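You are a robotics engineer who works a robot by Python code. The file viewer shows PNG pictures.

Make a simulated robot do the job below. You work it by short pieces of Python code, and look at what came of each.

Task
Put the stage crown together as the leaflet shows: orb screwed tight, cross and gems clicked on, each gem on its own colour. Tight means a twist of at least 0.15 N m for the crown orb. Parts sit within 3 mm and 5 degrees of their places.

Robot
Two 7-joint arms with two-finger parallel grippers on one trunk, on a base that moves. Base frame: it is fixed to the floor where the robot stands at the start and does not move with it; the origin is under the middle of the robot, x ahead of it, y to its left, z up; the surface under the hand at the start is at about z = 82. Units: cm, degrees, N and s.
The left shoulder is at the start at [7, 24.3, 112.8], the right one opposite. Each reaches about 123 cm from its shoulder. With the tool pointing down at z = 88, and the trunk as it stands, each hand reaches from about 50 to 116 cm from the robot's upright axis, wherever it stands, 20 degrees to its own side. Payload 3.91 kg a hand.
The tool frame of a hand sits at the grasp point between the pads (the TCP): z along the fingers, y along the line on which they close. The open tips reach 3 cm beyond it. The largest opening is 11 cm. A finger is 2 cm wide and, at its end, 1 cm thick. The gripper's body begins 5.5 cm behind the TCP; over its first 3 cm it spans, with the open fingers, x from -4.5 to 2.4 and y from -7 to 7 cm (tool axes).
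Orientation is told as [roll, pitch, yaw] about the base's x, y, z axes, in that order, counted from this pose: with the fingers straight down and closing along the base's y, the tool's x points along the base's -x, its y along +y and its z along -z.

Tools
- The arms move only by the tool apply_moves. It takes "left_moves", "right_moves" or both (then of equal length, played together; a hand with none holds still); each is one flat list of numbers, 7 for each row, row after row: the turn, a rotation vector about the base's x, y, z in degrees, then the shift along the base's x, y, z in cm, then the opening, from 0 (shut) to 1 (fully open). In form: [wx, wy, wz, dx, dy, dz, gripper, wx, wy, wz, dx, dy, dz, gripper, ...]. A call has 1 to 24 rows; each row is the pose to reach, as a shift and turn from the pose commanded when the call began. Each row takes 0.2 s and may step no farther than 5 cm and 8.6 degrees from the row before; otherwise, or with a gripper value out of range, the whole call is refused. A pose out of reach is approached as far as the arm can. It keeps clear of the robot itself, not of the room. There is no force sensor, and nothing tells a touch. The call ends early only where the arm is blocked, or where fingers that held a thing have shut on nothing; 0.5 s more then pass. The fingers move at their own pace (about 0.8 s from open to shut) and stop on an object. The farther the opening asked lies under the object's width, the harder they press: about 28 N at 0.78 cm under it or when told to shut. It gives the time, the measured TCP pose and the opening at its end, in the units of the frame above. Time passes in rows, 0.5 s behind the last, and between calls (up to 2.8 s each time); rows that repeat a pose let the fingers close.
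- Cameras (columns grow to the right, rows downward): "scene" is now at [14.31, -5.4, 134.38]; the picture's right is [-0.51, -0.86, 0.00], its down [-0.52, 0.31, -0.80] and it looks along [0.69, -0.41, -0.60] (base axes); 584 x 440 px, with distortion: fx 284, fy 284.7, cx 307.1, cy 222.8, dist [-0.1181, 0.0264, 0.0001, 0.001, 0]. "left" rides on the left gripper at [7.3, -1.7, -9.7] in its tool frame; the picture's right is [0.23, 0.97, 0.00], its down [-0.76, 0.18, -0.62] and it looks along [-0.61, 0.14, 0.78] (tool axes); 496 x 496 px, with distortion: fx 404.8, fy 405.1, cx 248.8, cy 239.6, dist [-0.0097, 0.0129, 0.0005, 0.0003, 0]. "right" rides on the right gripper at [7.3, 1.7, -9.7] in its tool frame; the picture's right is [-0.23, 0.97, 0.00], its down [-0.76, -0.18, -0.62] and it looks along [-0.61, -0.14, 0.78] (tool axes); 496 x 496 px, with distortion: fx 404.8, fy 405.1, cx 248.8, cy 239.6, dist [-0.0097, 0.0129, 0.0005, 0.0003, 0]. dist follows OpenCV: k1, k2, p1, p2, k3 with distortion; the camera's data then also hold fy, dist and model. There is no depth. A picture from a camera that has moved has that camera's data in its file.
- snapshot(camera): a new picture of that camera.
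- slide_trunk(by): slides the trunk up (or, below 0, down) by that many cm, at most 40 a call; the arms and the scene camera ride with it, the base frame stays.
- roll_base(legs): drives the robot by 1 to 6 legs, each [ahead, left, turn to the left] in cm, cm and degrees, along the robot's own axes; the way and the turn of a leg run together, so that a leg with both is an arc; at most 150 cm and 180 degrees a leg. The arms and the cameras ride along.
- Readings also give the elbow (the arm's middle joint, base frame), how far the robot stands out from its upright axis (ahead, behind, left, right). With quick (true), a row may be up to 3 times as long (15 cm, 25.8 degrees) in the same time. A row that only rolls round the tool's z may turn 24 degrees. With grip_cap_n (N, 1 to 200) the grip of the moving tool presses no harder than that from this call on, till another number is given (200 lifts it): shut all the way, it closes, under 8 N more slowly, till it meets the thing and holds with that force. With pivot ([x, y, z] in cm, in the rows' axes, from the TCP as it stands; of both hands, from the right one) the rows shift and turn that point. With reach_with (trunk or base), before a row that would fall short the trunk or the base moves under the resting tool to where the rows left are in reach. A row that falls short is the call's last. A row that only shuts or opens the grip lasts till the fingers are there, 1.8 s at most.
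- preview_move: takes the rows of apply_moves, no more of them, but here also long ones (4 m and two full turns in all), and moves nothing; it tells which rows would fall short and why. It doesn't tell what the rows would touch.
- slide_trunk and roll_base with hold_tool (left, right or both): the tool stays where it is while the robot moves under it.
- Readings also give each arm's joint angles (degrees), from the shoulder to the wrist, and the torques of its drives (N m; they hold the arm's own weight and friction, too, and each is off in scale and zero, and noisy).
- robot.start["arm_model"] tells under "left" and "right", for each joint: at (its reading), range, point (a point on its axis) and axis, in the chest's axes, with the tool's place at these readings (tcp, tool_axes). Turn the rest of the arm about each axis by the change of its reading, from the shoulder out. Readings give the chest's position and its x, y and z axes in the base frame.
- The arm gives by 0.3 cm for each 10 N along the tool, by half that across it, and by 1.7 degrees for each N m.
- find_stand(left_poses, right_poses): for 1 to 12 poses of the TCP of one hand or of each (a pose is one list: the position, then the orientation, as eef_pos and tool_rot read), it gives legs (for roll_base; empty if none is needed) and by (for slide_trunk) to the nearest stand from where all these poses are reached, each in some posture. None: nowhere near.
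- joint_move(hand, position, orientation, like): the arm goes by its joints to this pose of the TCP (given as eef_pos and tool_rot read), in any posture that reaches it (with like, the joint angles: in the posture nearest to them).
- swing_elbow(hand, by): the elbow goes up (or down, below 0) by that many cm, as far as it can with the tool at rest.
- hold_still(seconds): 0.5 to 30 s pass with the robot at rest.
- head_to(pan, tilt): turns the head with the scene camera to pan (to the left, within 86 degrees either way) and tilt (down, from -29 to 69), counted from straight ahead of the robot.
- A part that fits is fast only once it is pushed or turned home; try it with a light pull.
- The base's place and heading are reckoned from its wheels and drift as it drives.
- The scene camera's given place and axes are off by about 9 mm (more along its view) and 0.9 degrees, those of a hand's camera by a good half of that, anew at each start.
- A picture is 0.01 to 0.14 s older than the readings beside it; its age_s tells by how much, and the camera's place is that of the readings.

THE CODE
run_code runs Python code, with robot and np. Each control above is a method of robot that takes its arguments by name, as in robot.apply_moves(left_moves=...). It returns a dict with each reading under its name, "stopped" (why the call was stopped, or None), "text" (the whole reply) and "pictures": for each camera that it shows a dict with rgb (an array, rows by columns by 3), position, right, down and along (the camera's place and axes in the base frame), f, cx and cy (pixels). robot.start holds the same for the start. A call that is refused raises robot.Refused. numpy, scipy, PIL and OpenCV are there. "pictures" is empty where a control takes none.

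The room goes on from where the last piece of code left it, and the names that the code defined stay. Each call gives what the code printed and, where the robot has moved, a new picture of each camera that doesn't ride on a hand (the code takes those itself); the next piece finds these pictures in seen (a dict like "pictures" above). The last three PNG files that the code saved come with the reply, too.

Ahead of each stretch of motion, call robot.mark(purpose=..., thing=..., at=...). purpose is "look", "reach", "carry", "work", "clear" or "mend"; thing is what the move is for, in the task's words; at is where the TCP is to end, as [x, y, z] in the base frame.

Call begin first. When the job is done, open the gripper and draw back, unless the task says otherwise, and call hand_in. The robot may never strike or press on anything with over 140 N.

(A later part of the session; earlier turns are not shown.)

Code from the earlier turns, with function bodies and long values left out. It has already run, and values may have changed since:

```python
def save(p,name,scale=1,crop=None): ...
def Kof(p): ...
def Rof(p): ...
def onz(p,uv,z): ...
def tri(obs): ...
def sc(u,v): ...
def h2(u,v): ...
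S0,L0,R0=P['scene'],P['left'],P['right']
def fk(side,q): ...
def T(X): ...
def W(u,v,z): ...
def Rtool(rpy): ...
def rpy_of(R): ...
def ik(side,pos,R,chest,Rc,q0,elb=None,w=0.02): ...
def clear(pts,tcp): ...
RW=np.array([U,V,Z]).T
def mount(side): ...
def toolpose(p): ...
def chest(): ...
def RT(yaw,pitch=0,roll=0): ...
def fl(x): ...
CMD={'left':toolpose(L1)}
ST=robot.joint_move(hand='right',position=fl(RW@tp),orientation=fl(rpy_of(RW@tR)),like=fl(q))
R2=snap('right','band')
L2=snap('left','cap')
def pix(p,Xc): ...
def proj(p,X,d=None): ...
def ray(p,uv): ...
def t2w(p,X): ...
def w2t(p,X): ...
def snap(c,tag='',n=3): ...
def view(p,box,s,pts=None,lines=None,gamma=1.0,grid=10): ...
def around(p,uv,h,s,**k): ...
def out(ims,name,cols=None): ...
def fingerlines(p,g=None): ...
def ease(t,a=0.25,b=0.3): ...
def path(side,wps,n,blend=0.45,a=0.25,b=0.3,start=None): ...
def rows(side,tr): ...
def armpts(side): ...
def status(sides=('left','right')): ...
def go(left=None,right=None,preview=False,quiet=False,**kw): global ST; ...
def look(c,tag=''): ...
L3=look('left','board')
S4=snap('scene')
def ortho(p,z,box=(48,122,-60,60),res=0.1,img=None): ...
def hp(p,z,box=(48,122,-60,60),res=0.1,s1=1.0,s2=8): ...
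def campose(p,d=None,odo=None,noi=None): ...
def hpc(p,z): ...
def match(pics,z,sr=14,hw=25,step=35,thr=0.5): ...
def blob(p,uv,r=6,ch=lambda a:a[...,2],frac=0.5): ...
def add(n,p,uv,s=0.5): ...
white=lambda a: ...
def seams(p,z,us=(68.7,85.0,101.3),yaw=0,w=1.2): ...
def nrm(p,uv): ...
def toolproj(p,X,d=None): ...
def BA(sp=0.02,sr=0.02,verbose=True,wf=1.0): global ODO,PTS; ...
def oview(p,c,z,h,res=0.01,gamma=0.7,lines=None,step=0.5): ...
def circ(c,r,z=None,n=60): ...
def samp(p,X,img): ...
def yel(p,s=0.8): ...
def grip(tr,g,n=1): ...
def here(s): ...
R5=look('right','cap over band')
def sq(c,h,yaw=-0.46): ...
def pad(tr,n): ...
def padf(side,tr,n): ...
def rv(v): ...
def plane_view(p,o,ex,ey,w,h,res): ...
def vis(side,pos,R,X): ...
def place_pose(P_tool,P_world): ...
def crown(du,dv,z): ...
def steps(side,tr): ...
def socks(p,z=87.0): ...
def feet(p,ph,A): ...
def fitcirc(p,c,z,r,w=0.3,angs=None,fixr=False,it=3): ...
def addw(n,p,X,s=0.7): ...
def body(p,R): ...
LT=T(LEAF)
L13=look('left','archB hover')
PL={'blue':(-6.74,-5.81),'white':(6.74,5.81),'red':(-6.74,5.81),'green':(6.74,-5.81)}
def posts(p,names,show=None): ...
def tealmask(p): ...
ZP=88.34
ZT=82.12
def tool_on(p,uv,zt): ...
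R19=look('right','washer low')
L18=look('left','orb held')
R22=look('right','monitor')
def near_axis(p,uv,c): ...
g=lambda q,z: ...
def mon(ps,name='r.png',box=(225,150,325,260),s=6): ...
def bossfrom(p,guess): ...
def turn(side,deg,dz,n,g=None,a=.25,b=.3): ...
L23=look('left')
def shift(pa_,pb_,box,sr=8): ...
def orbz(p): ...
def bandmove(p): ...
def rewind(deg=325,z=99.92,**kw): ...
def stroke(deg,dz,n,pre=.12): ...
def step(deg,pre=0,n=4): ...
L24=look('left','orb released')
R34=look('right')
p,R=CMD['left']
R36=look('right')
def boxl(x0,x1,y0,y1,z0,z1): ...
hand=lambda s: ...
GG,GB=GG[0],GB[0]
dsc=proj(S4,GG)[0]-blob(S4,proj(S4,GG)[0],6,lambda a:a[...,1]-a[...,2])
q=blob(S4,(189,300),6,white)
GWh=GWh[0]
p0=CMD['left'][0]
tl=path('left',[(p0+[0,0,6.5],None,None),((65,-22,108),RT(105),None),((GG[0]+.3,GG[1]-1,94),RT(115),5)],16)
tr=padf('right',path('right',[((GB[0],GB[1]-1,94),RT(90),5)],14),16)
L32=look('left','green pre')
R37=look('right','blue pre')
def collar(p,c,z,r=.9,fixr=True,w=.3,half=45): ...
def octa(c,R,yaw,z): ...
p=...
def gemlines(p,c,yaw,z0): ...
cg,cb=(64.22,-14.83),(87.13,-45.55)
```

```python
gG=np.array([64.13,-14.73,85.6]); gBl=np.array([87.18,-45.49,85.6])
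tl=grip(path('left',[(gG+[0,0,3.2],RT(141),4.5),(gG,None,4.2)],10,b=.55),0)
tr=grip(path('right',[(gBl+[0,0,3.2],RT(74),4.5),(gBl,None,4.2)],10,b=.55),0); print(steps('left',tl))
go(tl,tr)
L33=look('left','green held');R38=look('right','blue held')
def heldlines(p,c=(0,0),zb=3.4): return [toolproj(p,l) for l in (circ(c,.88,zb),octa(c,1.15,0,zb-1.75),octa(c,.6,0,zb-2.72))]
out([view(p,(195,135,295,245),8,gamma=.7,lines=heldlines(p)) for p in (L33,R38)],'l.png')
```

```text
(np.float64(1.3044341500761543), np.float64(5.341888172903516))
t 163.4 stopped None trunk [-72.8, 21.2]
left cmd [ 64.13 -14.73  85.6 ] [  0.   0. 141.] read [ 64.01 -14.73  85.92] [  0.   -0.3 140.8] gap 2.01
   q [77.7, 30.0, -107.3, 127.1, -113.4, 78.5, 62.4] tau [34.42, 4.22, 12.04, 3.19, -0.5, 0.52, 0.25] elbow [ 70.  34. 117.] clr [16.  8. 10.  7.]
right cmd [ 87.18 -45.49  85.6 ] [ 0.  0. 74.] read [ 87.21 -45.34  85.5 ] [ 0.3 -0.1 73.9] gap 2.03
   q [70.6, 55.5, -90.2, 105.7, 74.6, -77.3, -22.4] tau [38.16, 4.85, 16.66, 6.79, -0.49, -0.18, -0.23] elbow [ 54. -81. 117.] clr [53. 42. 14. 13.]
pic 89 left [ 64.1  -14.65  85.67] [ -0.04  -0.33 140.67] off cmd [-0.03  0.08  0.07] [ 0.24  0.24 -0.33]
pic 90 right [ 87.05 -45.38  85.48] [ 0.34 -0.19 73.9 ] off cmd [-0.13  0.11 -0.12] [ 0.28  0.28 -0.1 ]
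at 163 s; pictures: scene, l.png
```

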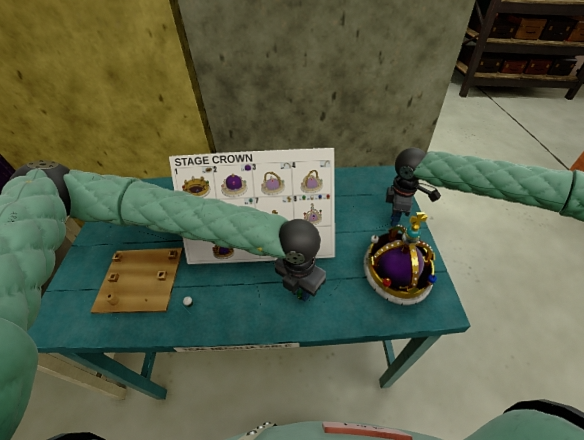

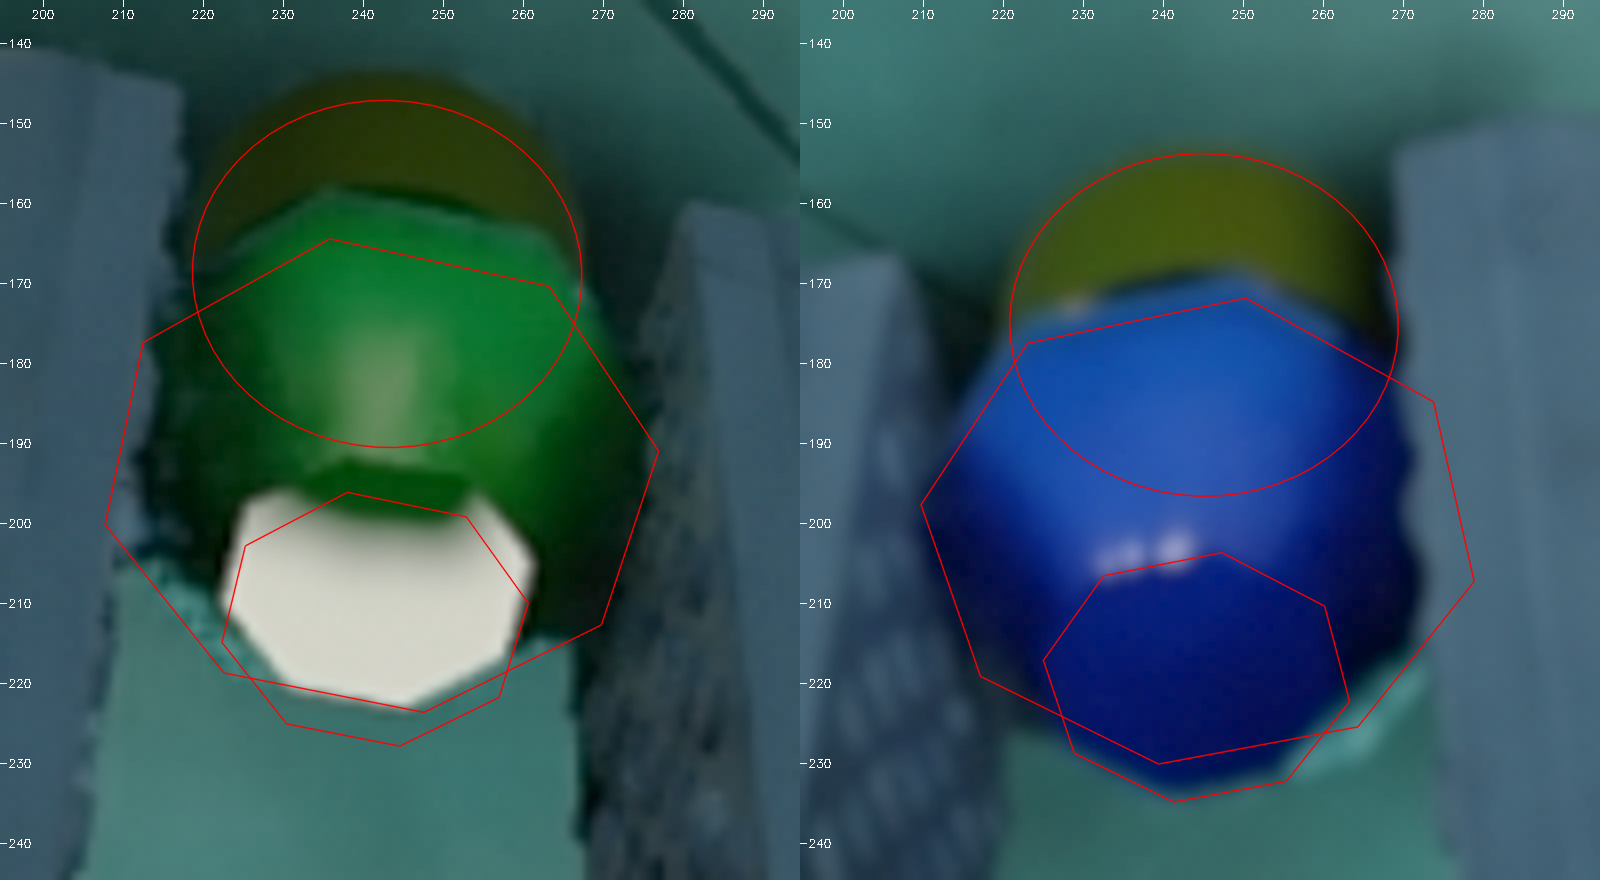

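```python
MON2=(np.array([89,-63,96.]),RT(108,-32))
print(vis('right',*MON2,[crown(*PL[n],ZP) for n in PL]).tolist(),list(PL))
q,e,pts=ik('right',RW@MON2[0],RW@MON2[1],*chest(),np.array(ST['right_joint angles']),elb=120); print(q,e,T(pts[3]))
def gemaxis(p,zb):
    c,r,f=collar(p,t2w(p,[0.08,0,zb]),t2w(p,[0,0,zb])[2],.88,w=.22,half=50); return w2t(p,c),f
print(gemaxis(L33,3.47),gemaxis(R38,3.3))
GAX=gemaxis(L33,3.47)[0]; Rg=RT(134.55); tg=crown(*PL['green'],96.3)-Rg@(GAX*[1,1,0])
p0=CMD['left'][0]
tl=path('left',[(p0+[0,0,8],None,None),((66,-27,109.5),Rg,None),((tg[0],tg[1],112),None,None),(tg,None,None)],24,a=.2,b=.3); print(steps('left',tl))
CR=np.array([[69.9,-41.7+y,z] for y in np.linspace(-1.8,1.8,5) for z in np.linspace(102,104.8,4)]+[[69.9+2*np.cos(a),-41.7+2*np.sin(a),z] for a in np.linspace(0,6.28,16) for z in (96,98,99)])
def handclr(p,R,pts=CR,side='left'):
    X=(pts-p)@R; s=1 if side=='left' else -1; o=[]
    for lo,hi in (((-4.5,-6,-10.5),(2.4,6,-5.5)),((-1.2,-3.5,-5.5),(1.2,3.5,3.5)),((-3.8,-3.8,-15),(3.8,3.8,-10)),((-4.7,-4.7,-24),(4.7,4.7,-15)),((3,-s*1.9-1.6,-13.5),(10.5,-s*1.9+1.6,-8.7))):
        o.append(np.linalg.norm(np.maximum(0,np.maximum(np.array(lo)-X,X-np.array(hi))),axis=1).min())
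    return round(min(o),1)
print([float(handclr(p,R)) for p,R,g in tl],min(handclr(p,R,LT) for p,R,g in tl))
tr=pad(path('right',[(CMD['right'][0]+[0,0,6],None,None),(*MON2,None)],13),24); print(steps('right',tr))
go(tl,tr,preview=True)
```

```text
[[527.0, 195.0], [326.0, 254.0], [445.0, 245.0], [372.0, 204.0]] ['blue', 'white', 'red', 'green']
[ 68.47  67.06 -78.27  88.88 114.23 -81.19 -91.91] 8.283495055129271e-05 [ 44.8  -86.89 119.98]
(array([ 0.1 , -0.03,  3.47]), np.float64(0.9428571428571428)) (array([0.04, 0.01, 3.3 ]), np.float64(0.9714285714285714))
(np.float64(3.5010281320706014), np.float64(1.2846299252057076))
[18.8, 18.8, 18.8, 18.7, 17.9, 15.9, 14.3, 13.4, 13.2, 10.9, 7.9, 4.9, 2.6, 2.7, 3.1, 4.4, 5.8, 6.1, 4.2, 3.1, 3.0, 3.0, 3.0, 3.0] 6.0
(np.float64(2.8447421078961095), np.float64(5.969665229826259))
every row is in reach
at 163 s; pictures: scene
```

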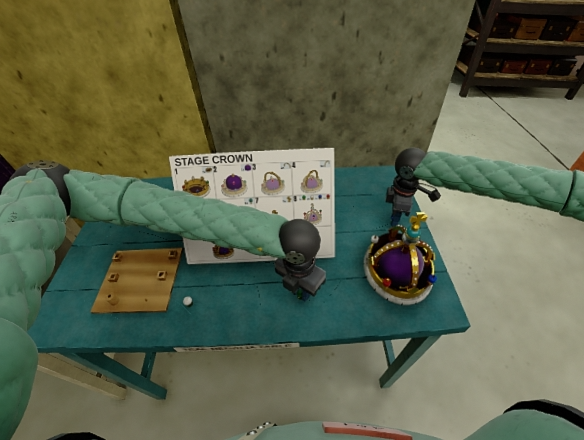

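```python
MON2=(np.array([90,-63,96.]),RT(103,-32))
tl=path('left',[(p0+[0,0,8],None,None),((66,-27,111),Rg,None),((tg[0],tg[1],113),None,None),(tg,None,None)],23,a=.2,b=.3); print(steps('left',tl),min(handclr(p,R) for p,R,g in tl))
tr=pad(path('right',[(CMD['right'][0]+[0,0,6],None,None),(*MON2,None)],13),23)
robot.mark(purpose='carry',thing='green gem',at=fl(W(tg[0],tg[1],91.8)))
go(tl,tr)
L34=look('left','green hover');R39=look('right','green hover')
def seat(p,name,zb=3.47,show=True):
    z=ZP; c,r,f=fitcirc(p,crown(*PL[name],0),z,.95,.35); ax,f2=gemaxis(p,zb); b=t2w(p,ax); print('seat',c,round(r,3),round(f,2),'gem',ax,round(f2,2),b,'d',c-b)
    if show: out(view(p,(180,70,310,240),7,gamma=.7,lines=[proj(p,circ(c,r)),toolproj(p,circ(ax,.88))],pts=proj(p,c+[0,0,1.05])),'l.png')
    return c-b
d=seat(L34,'green')
out(view(R39,(300,140,496,330),6,gamma=.8),'r.png')
```

```text
(np.float64(3.759319682350626), np.float64(1.1755026254466072)) 3.0
t 168.3 stopped None trunk [-72.8, 21.2]
left cmd [ 76.5  -47.53  96.3 ] [  0.     0.   134.55] read [ 76.46 -47.62  96.41] [ -0.1  -0.4 134.4] gap 2.01
   q [85.2, -3.7, -98.1, 89.7, -95.2, 82.2, 49.0] tau [42.47, 1.05, 16.08, -0.99, -0.69, 0.58, 0.22] elbow [ 75.   3. 123.] clr [ 9.  6.  7. 16.]
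right cmd [ 90. -63.  96.] [  0. -32. 103.] read [ 89.94 -63.09  96.01] [  0.1 -31.9 102.9] gap 2.03
   q [68.1, 67.7, -77.1, 90.4, 113.3, -78.8, -86.4] tau [34.63, 10.15, 18.27, 4.84, 0.26, 0.02, -0.39] elbow [ 44. -87. 120.] clr [59. 58. 42. 33.]
pic 91 left [ 76.51 -47.58  96.26] [ -0.08  -0.26 134.31] off cmd [ 0.01 -0.05 -0.04] [ 0.24  0.13 -0.24]
pic 92 right [ 89.92 -63.09  96.  ] [  0.15 -31.89 102.85] off cmd [-0.08 -0.09 -0.  ] [-0.13  0.1  -0.07]
seat [ 76.81 -47.68  88.34] 0.969 0.98 gem [ 0.14 -0.02  3.47] 1.0 [ 76.61 -47.65  92.79] d [ 0.2  -0.03 -4.45]
at 168 s; pictures: scene, l.png, r.png
```

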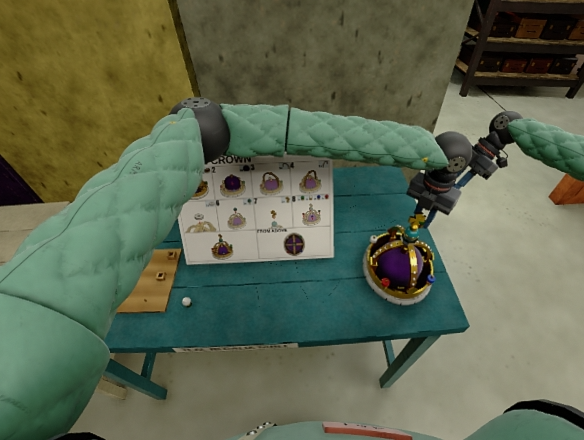

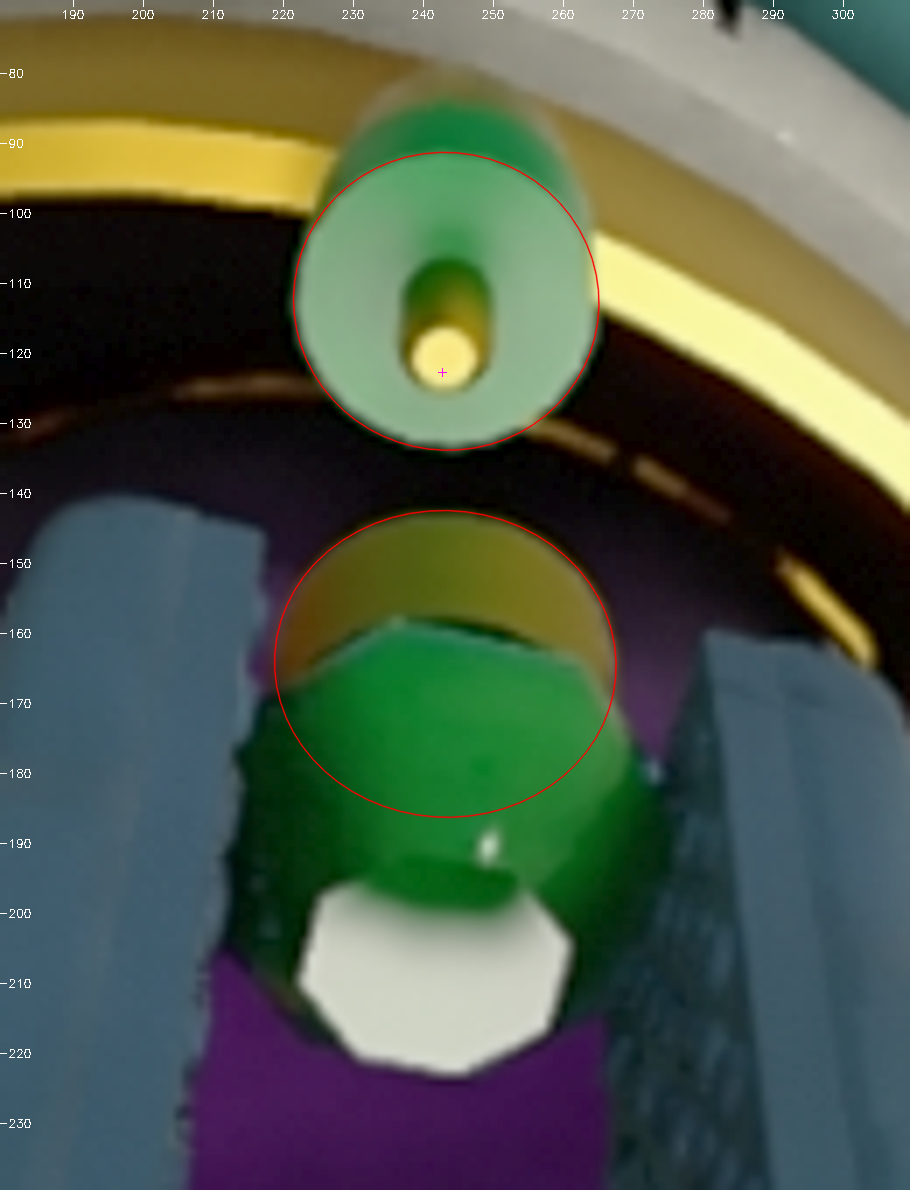

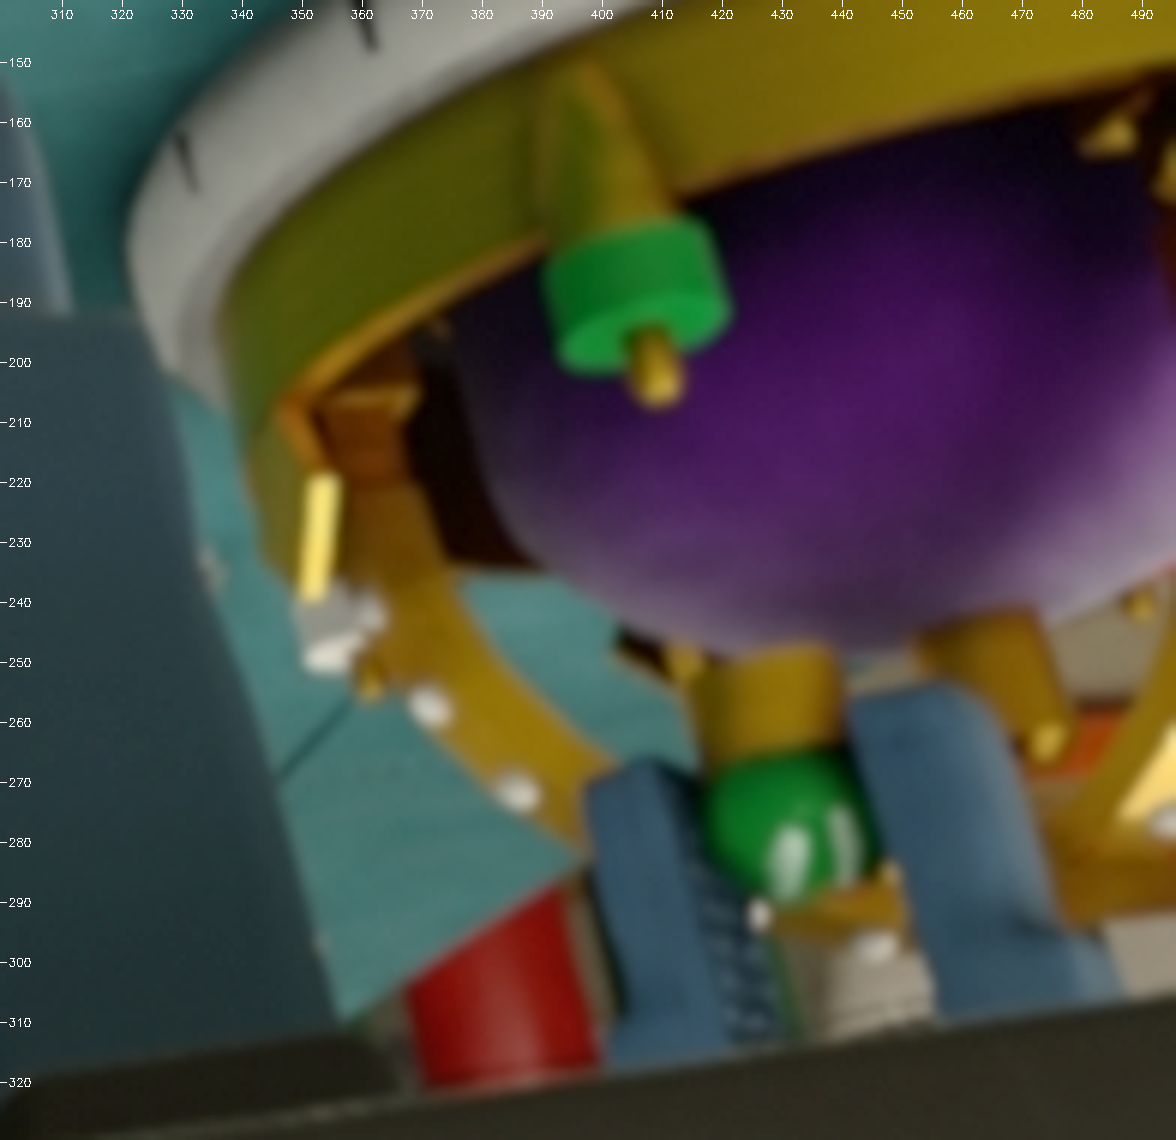

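```python
cG=crown(*PL['green'],0); print(near_axis(R39,(407.2,195.2),cG),near_axis(R39,(426.5,251.5),cG),near_axis(R39,(409.8,205.5),cG))
p,R=CMD['left']
go(left=path('left',[(p+[d[0]*.9,d[1],-1.5],None,None),(p+[d[0]*.9,d[1],d[2]+1.15],None,None)],6,b=.6))
L35=look('left');R40=look('right')
def seat2(p,name,zb=3.47,z=None):
    z=ZP if z is None else z; ax,f2=gemaxis(p,zb); b=t2w(p,ax); c,r,f=collar(p,b,z,.965,w=.2,half=70); print('seat',c,round(f,2),'gem',ax,round(f2,2),b,'d',c-b)
    return c-b,view(p,(190,100,300,240),6,gamma=.7,lines=[proj(p,circ(c,r)),(toolproj(p,circ(ax,.88)),2)])
d,im=seat2(L35,'green')
out([im,view(R40,(375,165,460,265),9,gamma=.8,lines=[proj(R40,onz(R40,(407.2,195.2),ZP)+np.array([[0,0,0],[0,0,4]]))])],'l.png')
```

```text
(0.07, 88.29) (0.27, 92.79) (0.05, 89.13)
t 169.8 stopped None trunk [-72.8, 21.2]
left cmd [ 76.68 -47.56  93.  ] [  0.     0.   134.55] read [ 76.53 -47.68  93.04] [ -0.1  -0.4 134.4] gap 2.01
   q [83.4, -4.1, -99.7, 88.4, -96.8, 80.6, 48.5] tau [42.93, 0.58, 16.54, -0.49, -0.62, 0.67, 0.31] elbow [ 75.   2. 121.] clr [ 8.  4.  5. 16.]
pic 93 left [ 76.61 -47.59  92.93] [ -0.11  -0.37 134.28] off cmd [-0.07 -0.03 -0.07] [ 0.35  0.18 -0.27]
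pic 94 right [ 89.93 -63.09  96.  ] [  0.16 -31.9  102.84] off cmd [-0.07 -0.09 -0.  ] [-0.13  0.11 -0.07]
seat [ 76.7  -47.62  88.34] 0.8 gem [ 0.13 -0.02  3.47] 0.97 [ 76.71 -47.65  89.46] d [-0.01  0.03 -1.12]
at 170 s; pictures: scene, l.png
```

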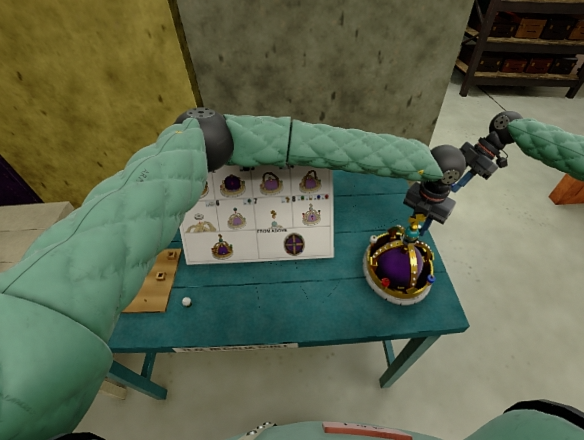

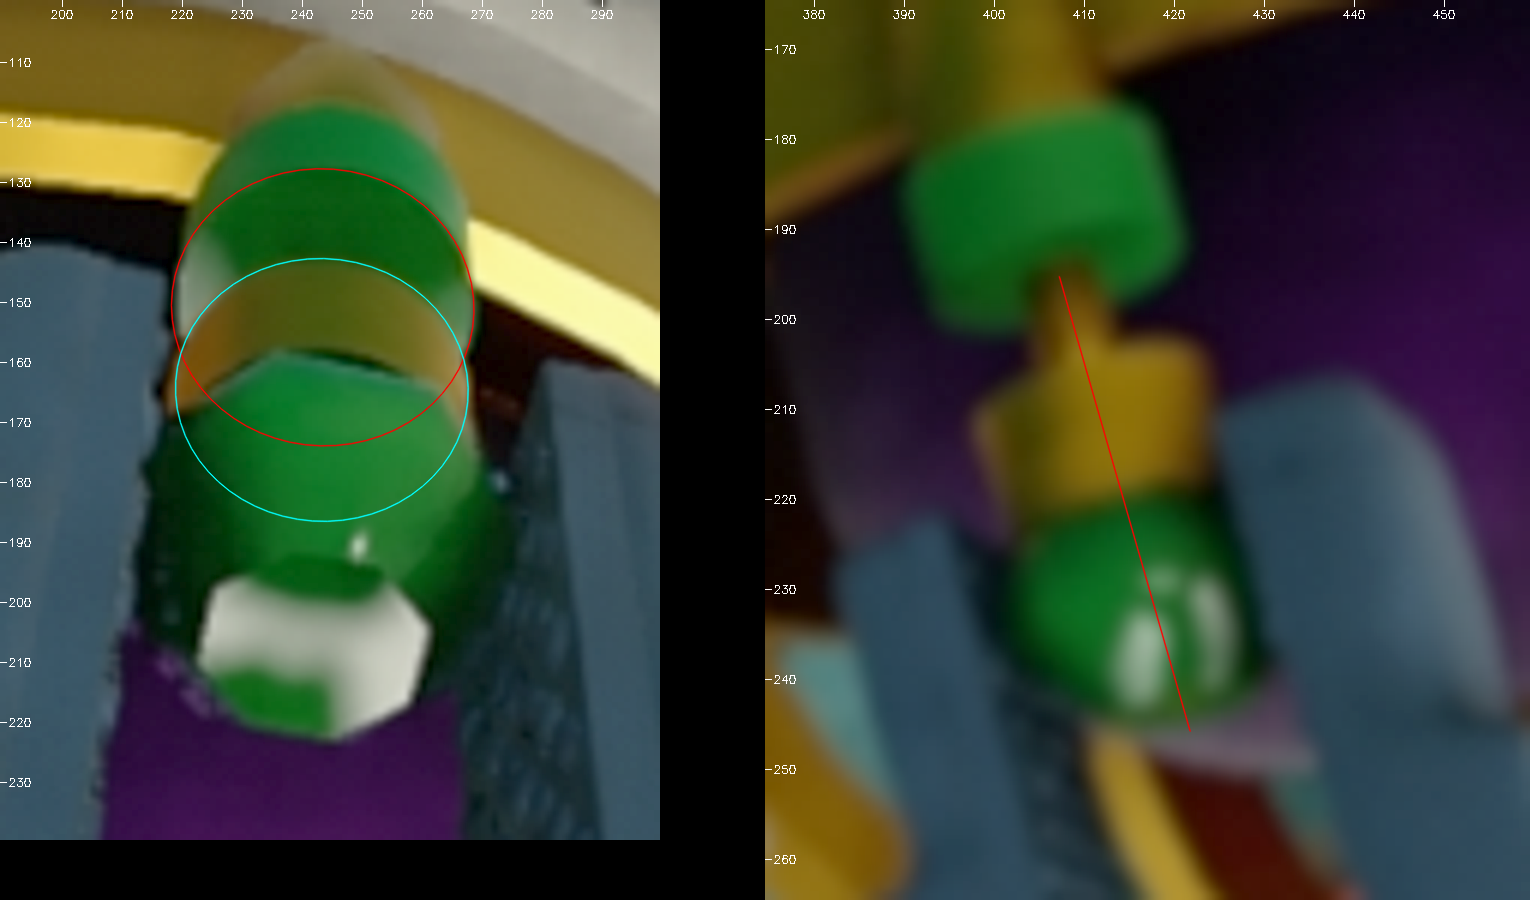

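```python
def press(side,d,over=.45):
    p,R=CMD[side]; D=-d[2]+over
    go(**{side:[(p+[d[0],d[1],-D*k],R,0) for k in (.08,.24,.44,.64,.82,.94,1)]})
robot.mark(purpose='work',thing='green gem',at=fl(RW@(CMD['left'][0]+d)))
press('left',d)
L36=look('left');R41=look('right')
d,im=seat2(L36,'green',z=t2w(L36,[0,0,3.47])[2])
out([im,view(R41,(375,165,460,265),9,gamma=.8,lines=[proj(R40,onz(R40,(407.2,195.2),ZP)+np.array([[0,0,0],[0,0,4]]))])],'l.png')
```

```text
t 171.4 stopped None trunk [-72.8, 21.2]
left cmd [ 76.67 -47.54  91.43] [  0.     0.   134.55] read [ 76.64 -47.63  92.12] [  0.   -0.3 134.4] gap 2.01
   q [82.7, -4.2, -100.2, 87.8, -97.4, 80.0, 48.2] tau [34.12, -0.54, 9.83, -1.85, -0.4, 0.44, 0.19] elbow [ 75.   2. 121.] clr [ 8.  3.  5. 16.]
pic 95 left [ 76.62 -47.57  92.01] [  0.06  -0.26 134.37] off cmd [-0.05 -0.03  0.58] [ 0.14  0.23 -0.18]
pic 96 right [ 89.89 -63.05  96.03] [  0.13 -31.88 102.87] off cmd [-0.11 -0.05  0.03] [-0.14  0.08 -0.07]
seat [ 76.66 -47.6   88.54] 0.65 gem [ 0.17 -0.04  3.47] 0.8 [ 76.75 -47.65  88.54] d [-0.09  0.05  0.  ]
at 171 s; pictures: scene, l.png
```

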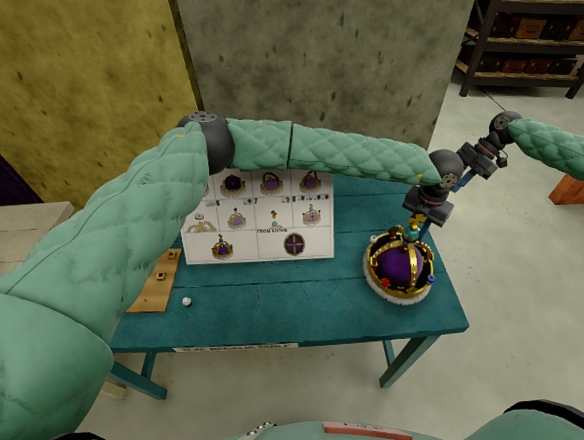

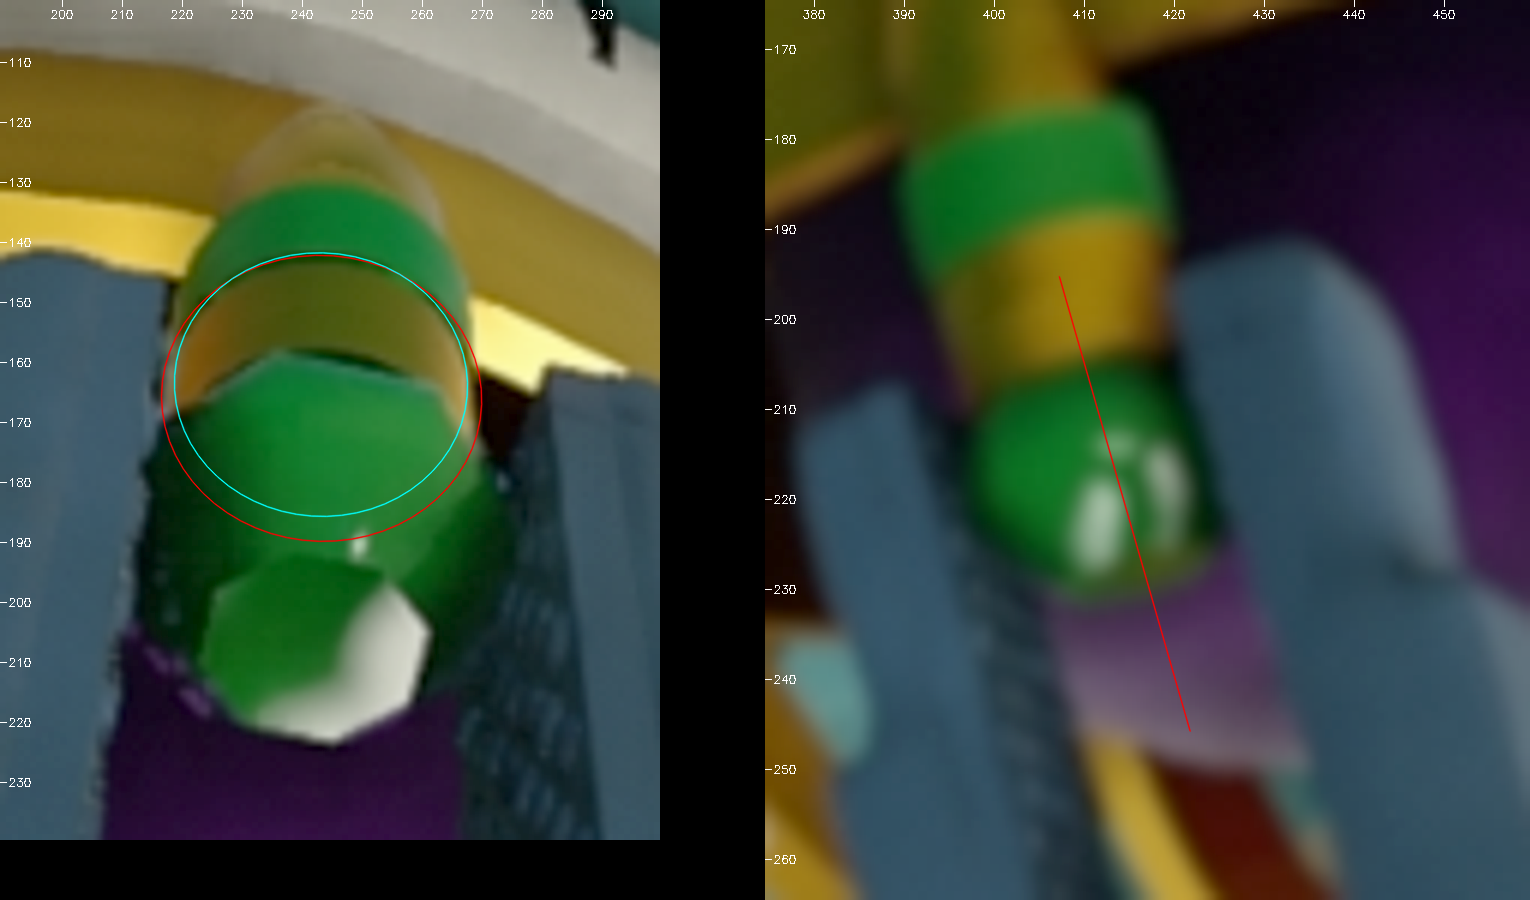

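```python
p,R=CMD['left']
go(left=[(p+[0,0,z],R,0) for z in (.35,.62,.75)])
L37=look('left');R42=look('right')
print('gem',shift(R41,R42,(398,205,425,230)),'seat',shift(R41,R42,(385,168,420,188)))
out([view(L37,(190,100,300,240),6,gamma=.7),view(R42,(375,165,460,265),9,gamma=.8,lines=[proj(R40,onz(R40,(407.2,195.2),ZP)+np.array([[0,0,0],[0,0,4]]))])],'l.png')
# leaflet's right edge
print('front foot',onz(L23,(274.5,264.5),ZT),onz(L24,(243,268.5),ZT),onz(R19,(76.5,226.5),ZT),'back foot',onz(L13,(360.5,319.5),ZT))
o,dd=ray(L2,(118,153)); print('top corner',o+dd*(109.8-o[2])/dd[2])
```

```text
t 172.2 stopped None trunk [-72.8, 21.2]
left cmd [ 76.67 -47.54  92.18] [  0.     0.   134.55] read [ 76.63 -47.59  92.13] [  0.   -0.3 134.4] gap 2.01
   q [82.8, -4.0, -100.2, 88.3, -97.5, 80.0, 48.5] tau [45.28, -0.26, 19.3, -0.12, -0.22, 0.91, 0.19] elbow [ 75.   2. 121.] clr [ 7.  3.  5. 16.]
pic 97 left [ 76.76 -47.61  91.97] [ -0.03  -0.13 134.4 ] off cmd [ 0.09 -0.08 -0.21] [ 0.11  0.07 -0.15]
pic 98 right [ 89.93 -63.11  96.  ] [  0.16 -31.9  102.83] off cmd [-0.07 -0.11 -0.  ] [-0.13  0.11 -0.08]
gem [0.5  1.62 0.99] seat [0.38 1.62 0.99]
front foot [ 75.71 -24.59  82.12] [ 75.63 -24.89  82.12] [ 75.19 -24.6   82.12] back foot [ 94.7  -25.23  82.12]
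top corner [ 89.81 -24.8  109.8 ]
at 172 s; pictures: scene, l.png
```

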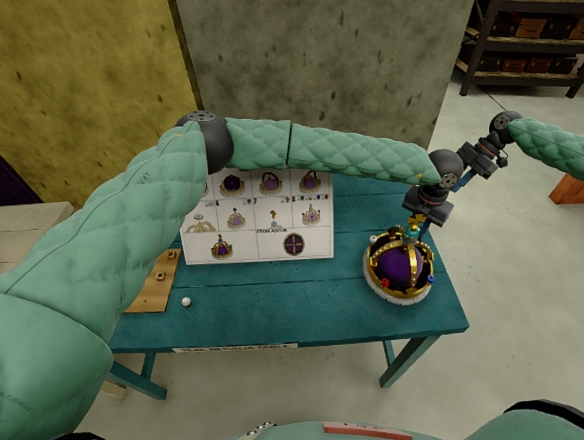

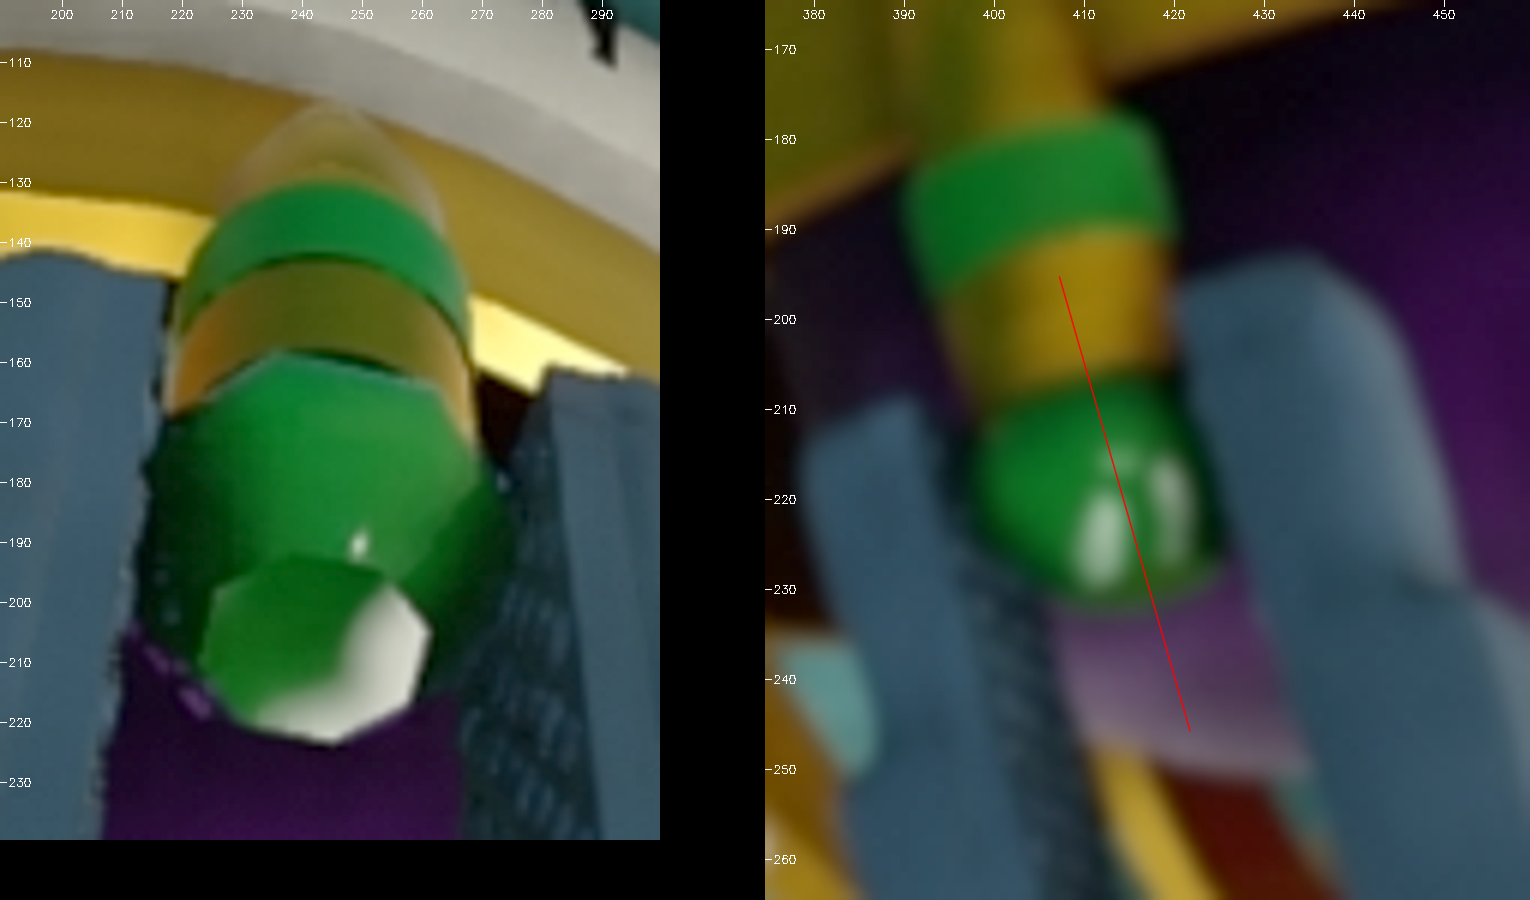

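```python
p,R=CMD['left']
robot.mark(purpose='clear',thing='green gem',at=fl(RW@(p+[0,0,18])))
go(left=[(p-[0,0,.26],R,0),(p-[0,0,.26],R,3.5)],quiet=True)
R43=look('right'); print('gem',shift(R41,R43,(400,205,423,230)),'seat',shift(R41,R43,(385,168,420,188)))
S8=snap('scene')
print(tri([(L2,(118,153)),(S4,np.array([336.5,146.6])+dsc)]),tri([(L2,(118,153)),(S0,np.array([367.7,131.8])+dsc)]))
print(tri([(S0,np.array([217,139.3])+dsc),(S4,np.array([170,154])+dsc)]))
print('bl',onz(L0,h2(203,211),ZT))
out([view(R22,(0,70,130,330),4,gamma=.8),view(S4,(150,130,350,280),5,gamma=.8)],'r.png')
```

```text
pic 99 right [ 89.93 -63.07  96.05] [  0.13 -31.88 102.86] off cmd [-0.07 -0.07  0.05] [-0.14  0.08 -0.07]
gem [0.   0.62 0.94] seat [-0.38  0.88  0.99]
(array([ 90.91, -25.06, 107.81]), [0.2, 0.2]) (array([ 90.81, -24.74, 108.23]), [0.44, 0.44])
(array([ 90.85,  17.01, 107.96]), [0.09, 0.09])
bl [76.31 17.15 82.12]
at 173 s; pictures: scene, r.png
```

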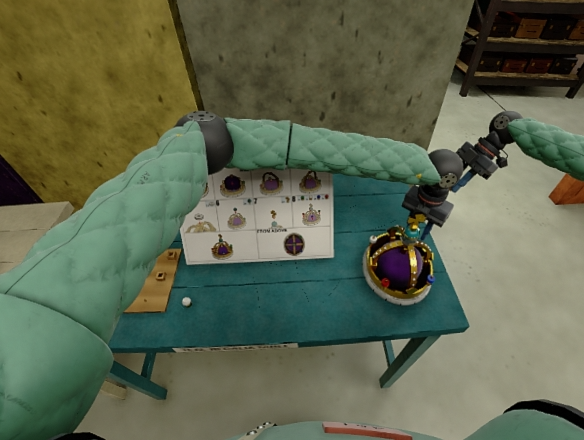

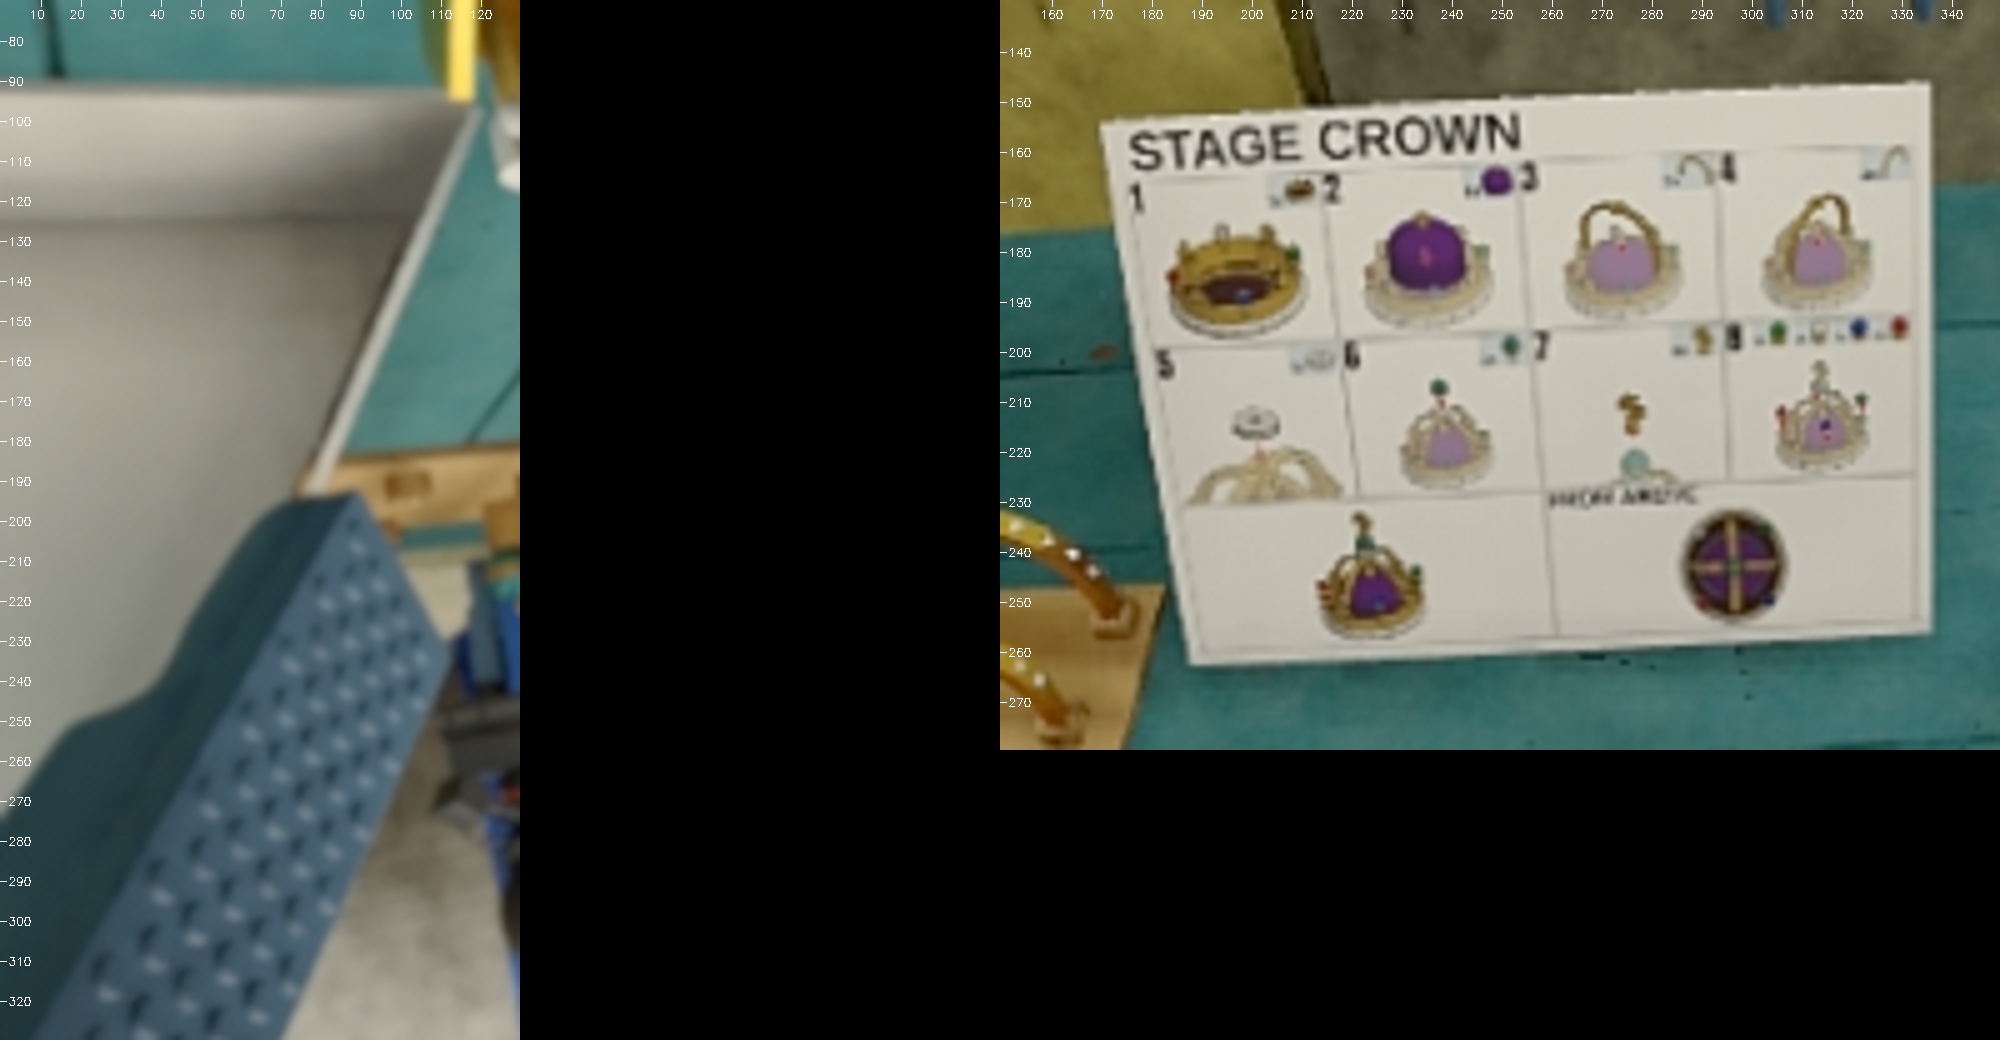

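```python
LT=np.array([[u0+(90.9-u0)*t+0.01*v,v,82.1+26*t] for u0 in(75.7,95.3) for t in np.linspace(0,1,30) for v in np.linspace(-25.3,17.3,43)]); LEAF=LT@RW.T
for y in (205,215,224.55): print(y,[(handclr(crown(*PL['white'],z),RT(y)),handclr(crown(*PL['white'],z),RT(y),LT)) for z in (91.5,96.3)])
p0=CMD['left'][0]
robot.mark(purpose='reach',thing='white gem',at=fl(W(GWh[0],GWh[1],85.6)))
tl=path('left',[((p0[0],p0[1],113),None,None),((68,-24,111),RT(150),4.5),((GWh[0]+1,GWh[1],94),RT(175),5)],24,a=.2,b=.25); print(steps('left',tl),min(handclr(p,R) for p,R,g in tl),min(handclr(p,R,LT) for p,R,g in tl))
go(tl)
L38=look('left','white pre');R44=look('right','green on')
out([around(L38,proj(L38,GWh)[0],40,8,gamma=.9,pts=proj(L38,GWh)),oview(L38,GWh,84.0,2,.00625,gamma=1.2),view(R44,(340,150,496,310),4,gamma=.8)],'l.png')
print(collar(L38,GWh,ZT+.08,.88,w=.4))
```

```text
205 [(np.float64(2.1), np.float64(3.3)), (np.float64(3.3), np.float64(4.7))]
215 [(np.float64(2.4), np.float64(3.0)), (np.float64(3.3), np.float64(5.0))]
224.55 [(np.float64(2.4), np.float64(3.4)), (np.float64(3.1), np.float64(5.2))]
(np.float64(4.628801186291002), np.float64(3.3541508440834265)) 2.4 10.9
t 178.9 stopped None trunk [-72.8, 21.2]
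left cmd [64.5  13.95 94.  ] [  0.   0. 175.] read [64.57 13.77 94.14] [ -0.2   0.  174.8] gap 4.92
   q [82.7, 68.8, -103.7, 138.2, -107.8, 78.4, 66.9] tau [21.91, 5.8, 10.46, 1.17, -0.52, 0.71, 0.23] elbow [ 45.  59. 124.] clr [53. 40. 20. 11.]
pic 101 left [64.52 13.87 94.01] [ -0.11  -0.1  174.69] off cmd [ 0.02 -0.08  0.01] [ 0.12  0.09 -0.31]
pic 102 right [ 89.95 -63.07  96.01] [  0.16 -31.88 102.84] off cmd [-0.05 -0.07  0.01] [-0.15  0.11 -0.08]
(array([63.41, 14.29, 82.2 ]), np.float64(0.88), np.float64(0.65625))
at 179 s; pictures: scene, l.png
```

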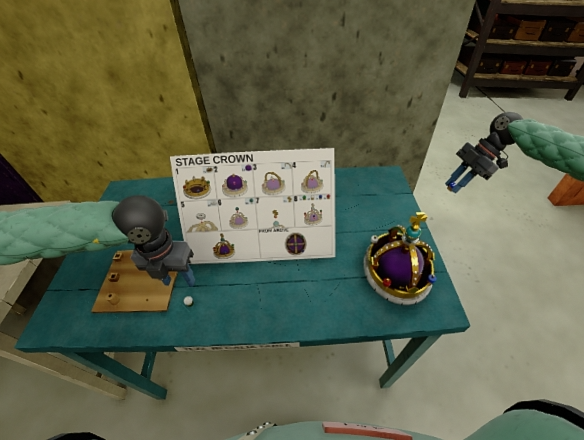

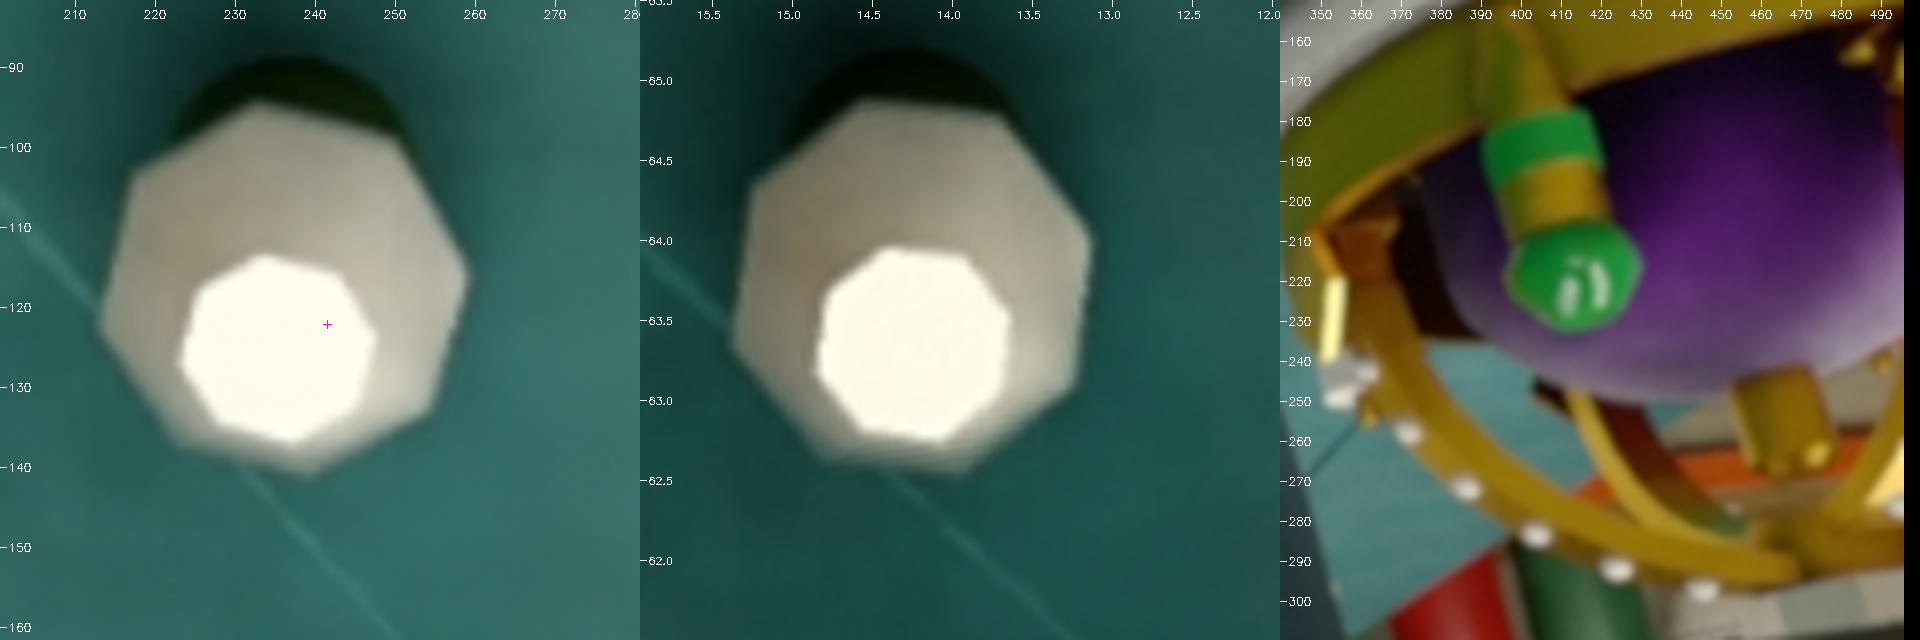

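```python
gWh=np.array([63.63,14.29,85.6])
go(left=grip(path('left',[(gWh+[0,0,3.2],RT(173.3),4.5),(gWh,None,4.2)],8,b=.55),0))
L39=look('left','white held'); GAX=gemaxis(L39,3.45); print(GAX); GAX=GAX[0]
assert 1.9<ST['left_finger_gap']<2.15
Rg=RT(224.55); tg=crown(*PL['white'],96.3)+[.08,0,0]-Rg@(np.clip(GAX,-.2,.2)*[1,1,0])
p0=CMD['left'][0]
tl=path('left',[(p0+[0,0,8],None,None),((70,-20,109),RT(215),None),((tg[0],tg[1],111),Rg,None),(tg,None,None)],24,a=.2,b=.3)
ok=(min(handclr(p,R) for p,R,g in tl),min(handclr(p,R,LT) for p,R,g in tl)); print(steps('left',tl),ok); assert min(ok)>2.5
robot.mark(purpose='carry',thing='white gem',at=fl(W(tg[0],tg[1],91.8)))
go(tl)
L40=look('left','white hover');R45=look('right','white hover')
d=seat(L40,'white',3.45)
out(view(R45,(320,210,420,320),8,gamma=.8),'r.png')
```

```text
t 181.6 stopped None trunk [-72.8, 21.2]
left cmd [63.63 14.29 85.6 ] [  0.    0.  173.3] read [63.66 14.24 85.68] [ -0.4   0.1 173.3] gap 2.02
   q [76.1, 67.2, -107.8, 134.9, -117.0, 73.0, 66.6] tau [21.82, 9.76, 10.22, 4.85, -0.58, 0.64, 0.34] elbow [ 46.  58. 121.] clr [52. 38. 17.  8.]
pic 103 left [63.66 14.31 85.6 ] [ -0.41   0.03 173.28] off cmd [0.03 0.02 0.  ] [ 0.4  -0.08 -0.02]
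(array([0.13, 0.01, 3.45]), np.float64(0.8285714285714286))
(np.float64(4.378453047955637), np.float64(5.061328150473759)) (np.float64(3.0), np.float64(5.3))
t 186.7 stopped None trunk [-72.8, 21.2]
left cmd [ 76.67 -36.05  96.3 ] [   0.      0.   -135.45] read [ 76.7  -36.22  96.28] [  -0.2   -0.2 -135.5] gap 2.02
   q [83.9, 8.5, -96.8, 101.8, -97.8, 83.5, 139.1] tau [42.6, 1.13, 17.13, -0.15, -0.65, 0.52, 0.31] elbow [ 76.  14. 122.] clr [12.  9. 10.  7.]
pic 104 left [ 76.72 -36.27  96.32] [  -0.16   -0.16 -135.49] off cmd [ 0.05 -0.22  0.02] [ 0.    0.22 -0.04]
pic 105 right [ 89.95 -63.08  96.01] [  0.15 -31.89 102.86] off cmd [-0.05 -0.08  0.01] [-0.14  0.1  -0.06]
seat [ 76.7  -35.91  88.34] 0.985 0.98 gem [0.16 0.   3.45] 1.0 [ 76.82 -36.16  92.87] d [-0.12  0.25 -4.53]
at 187 s; pictures: scene, l.png, r.png
```

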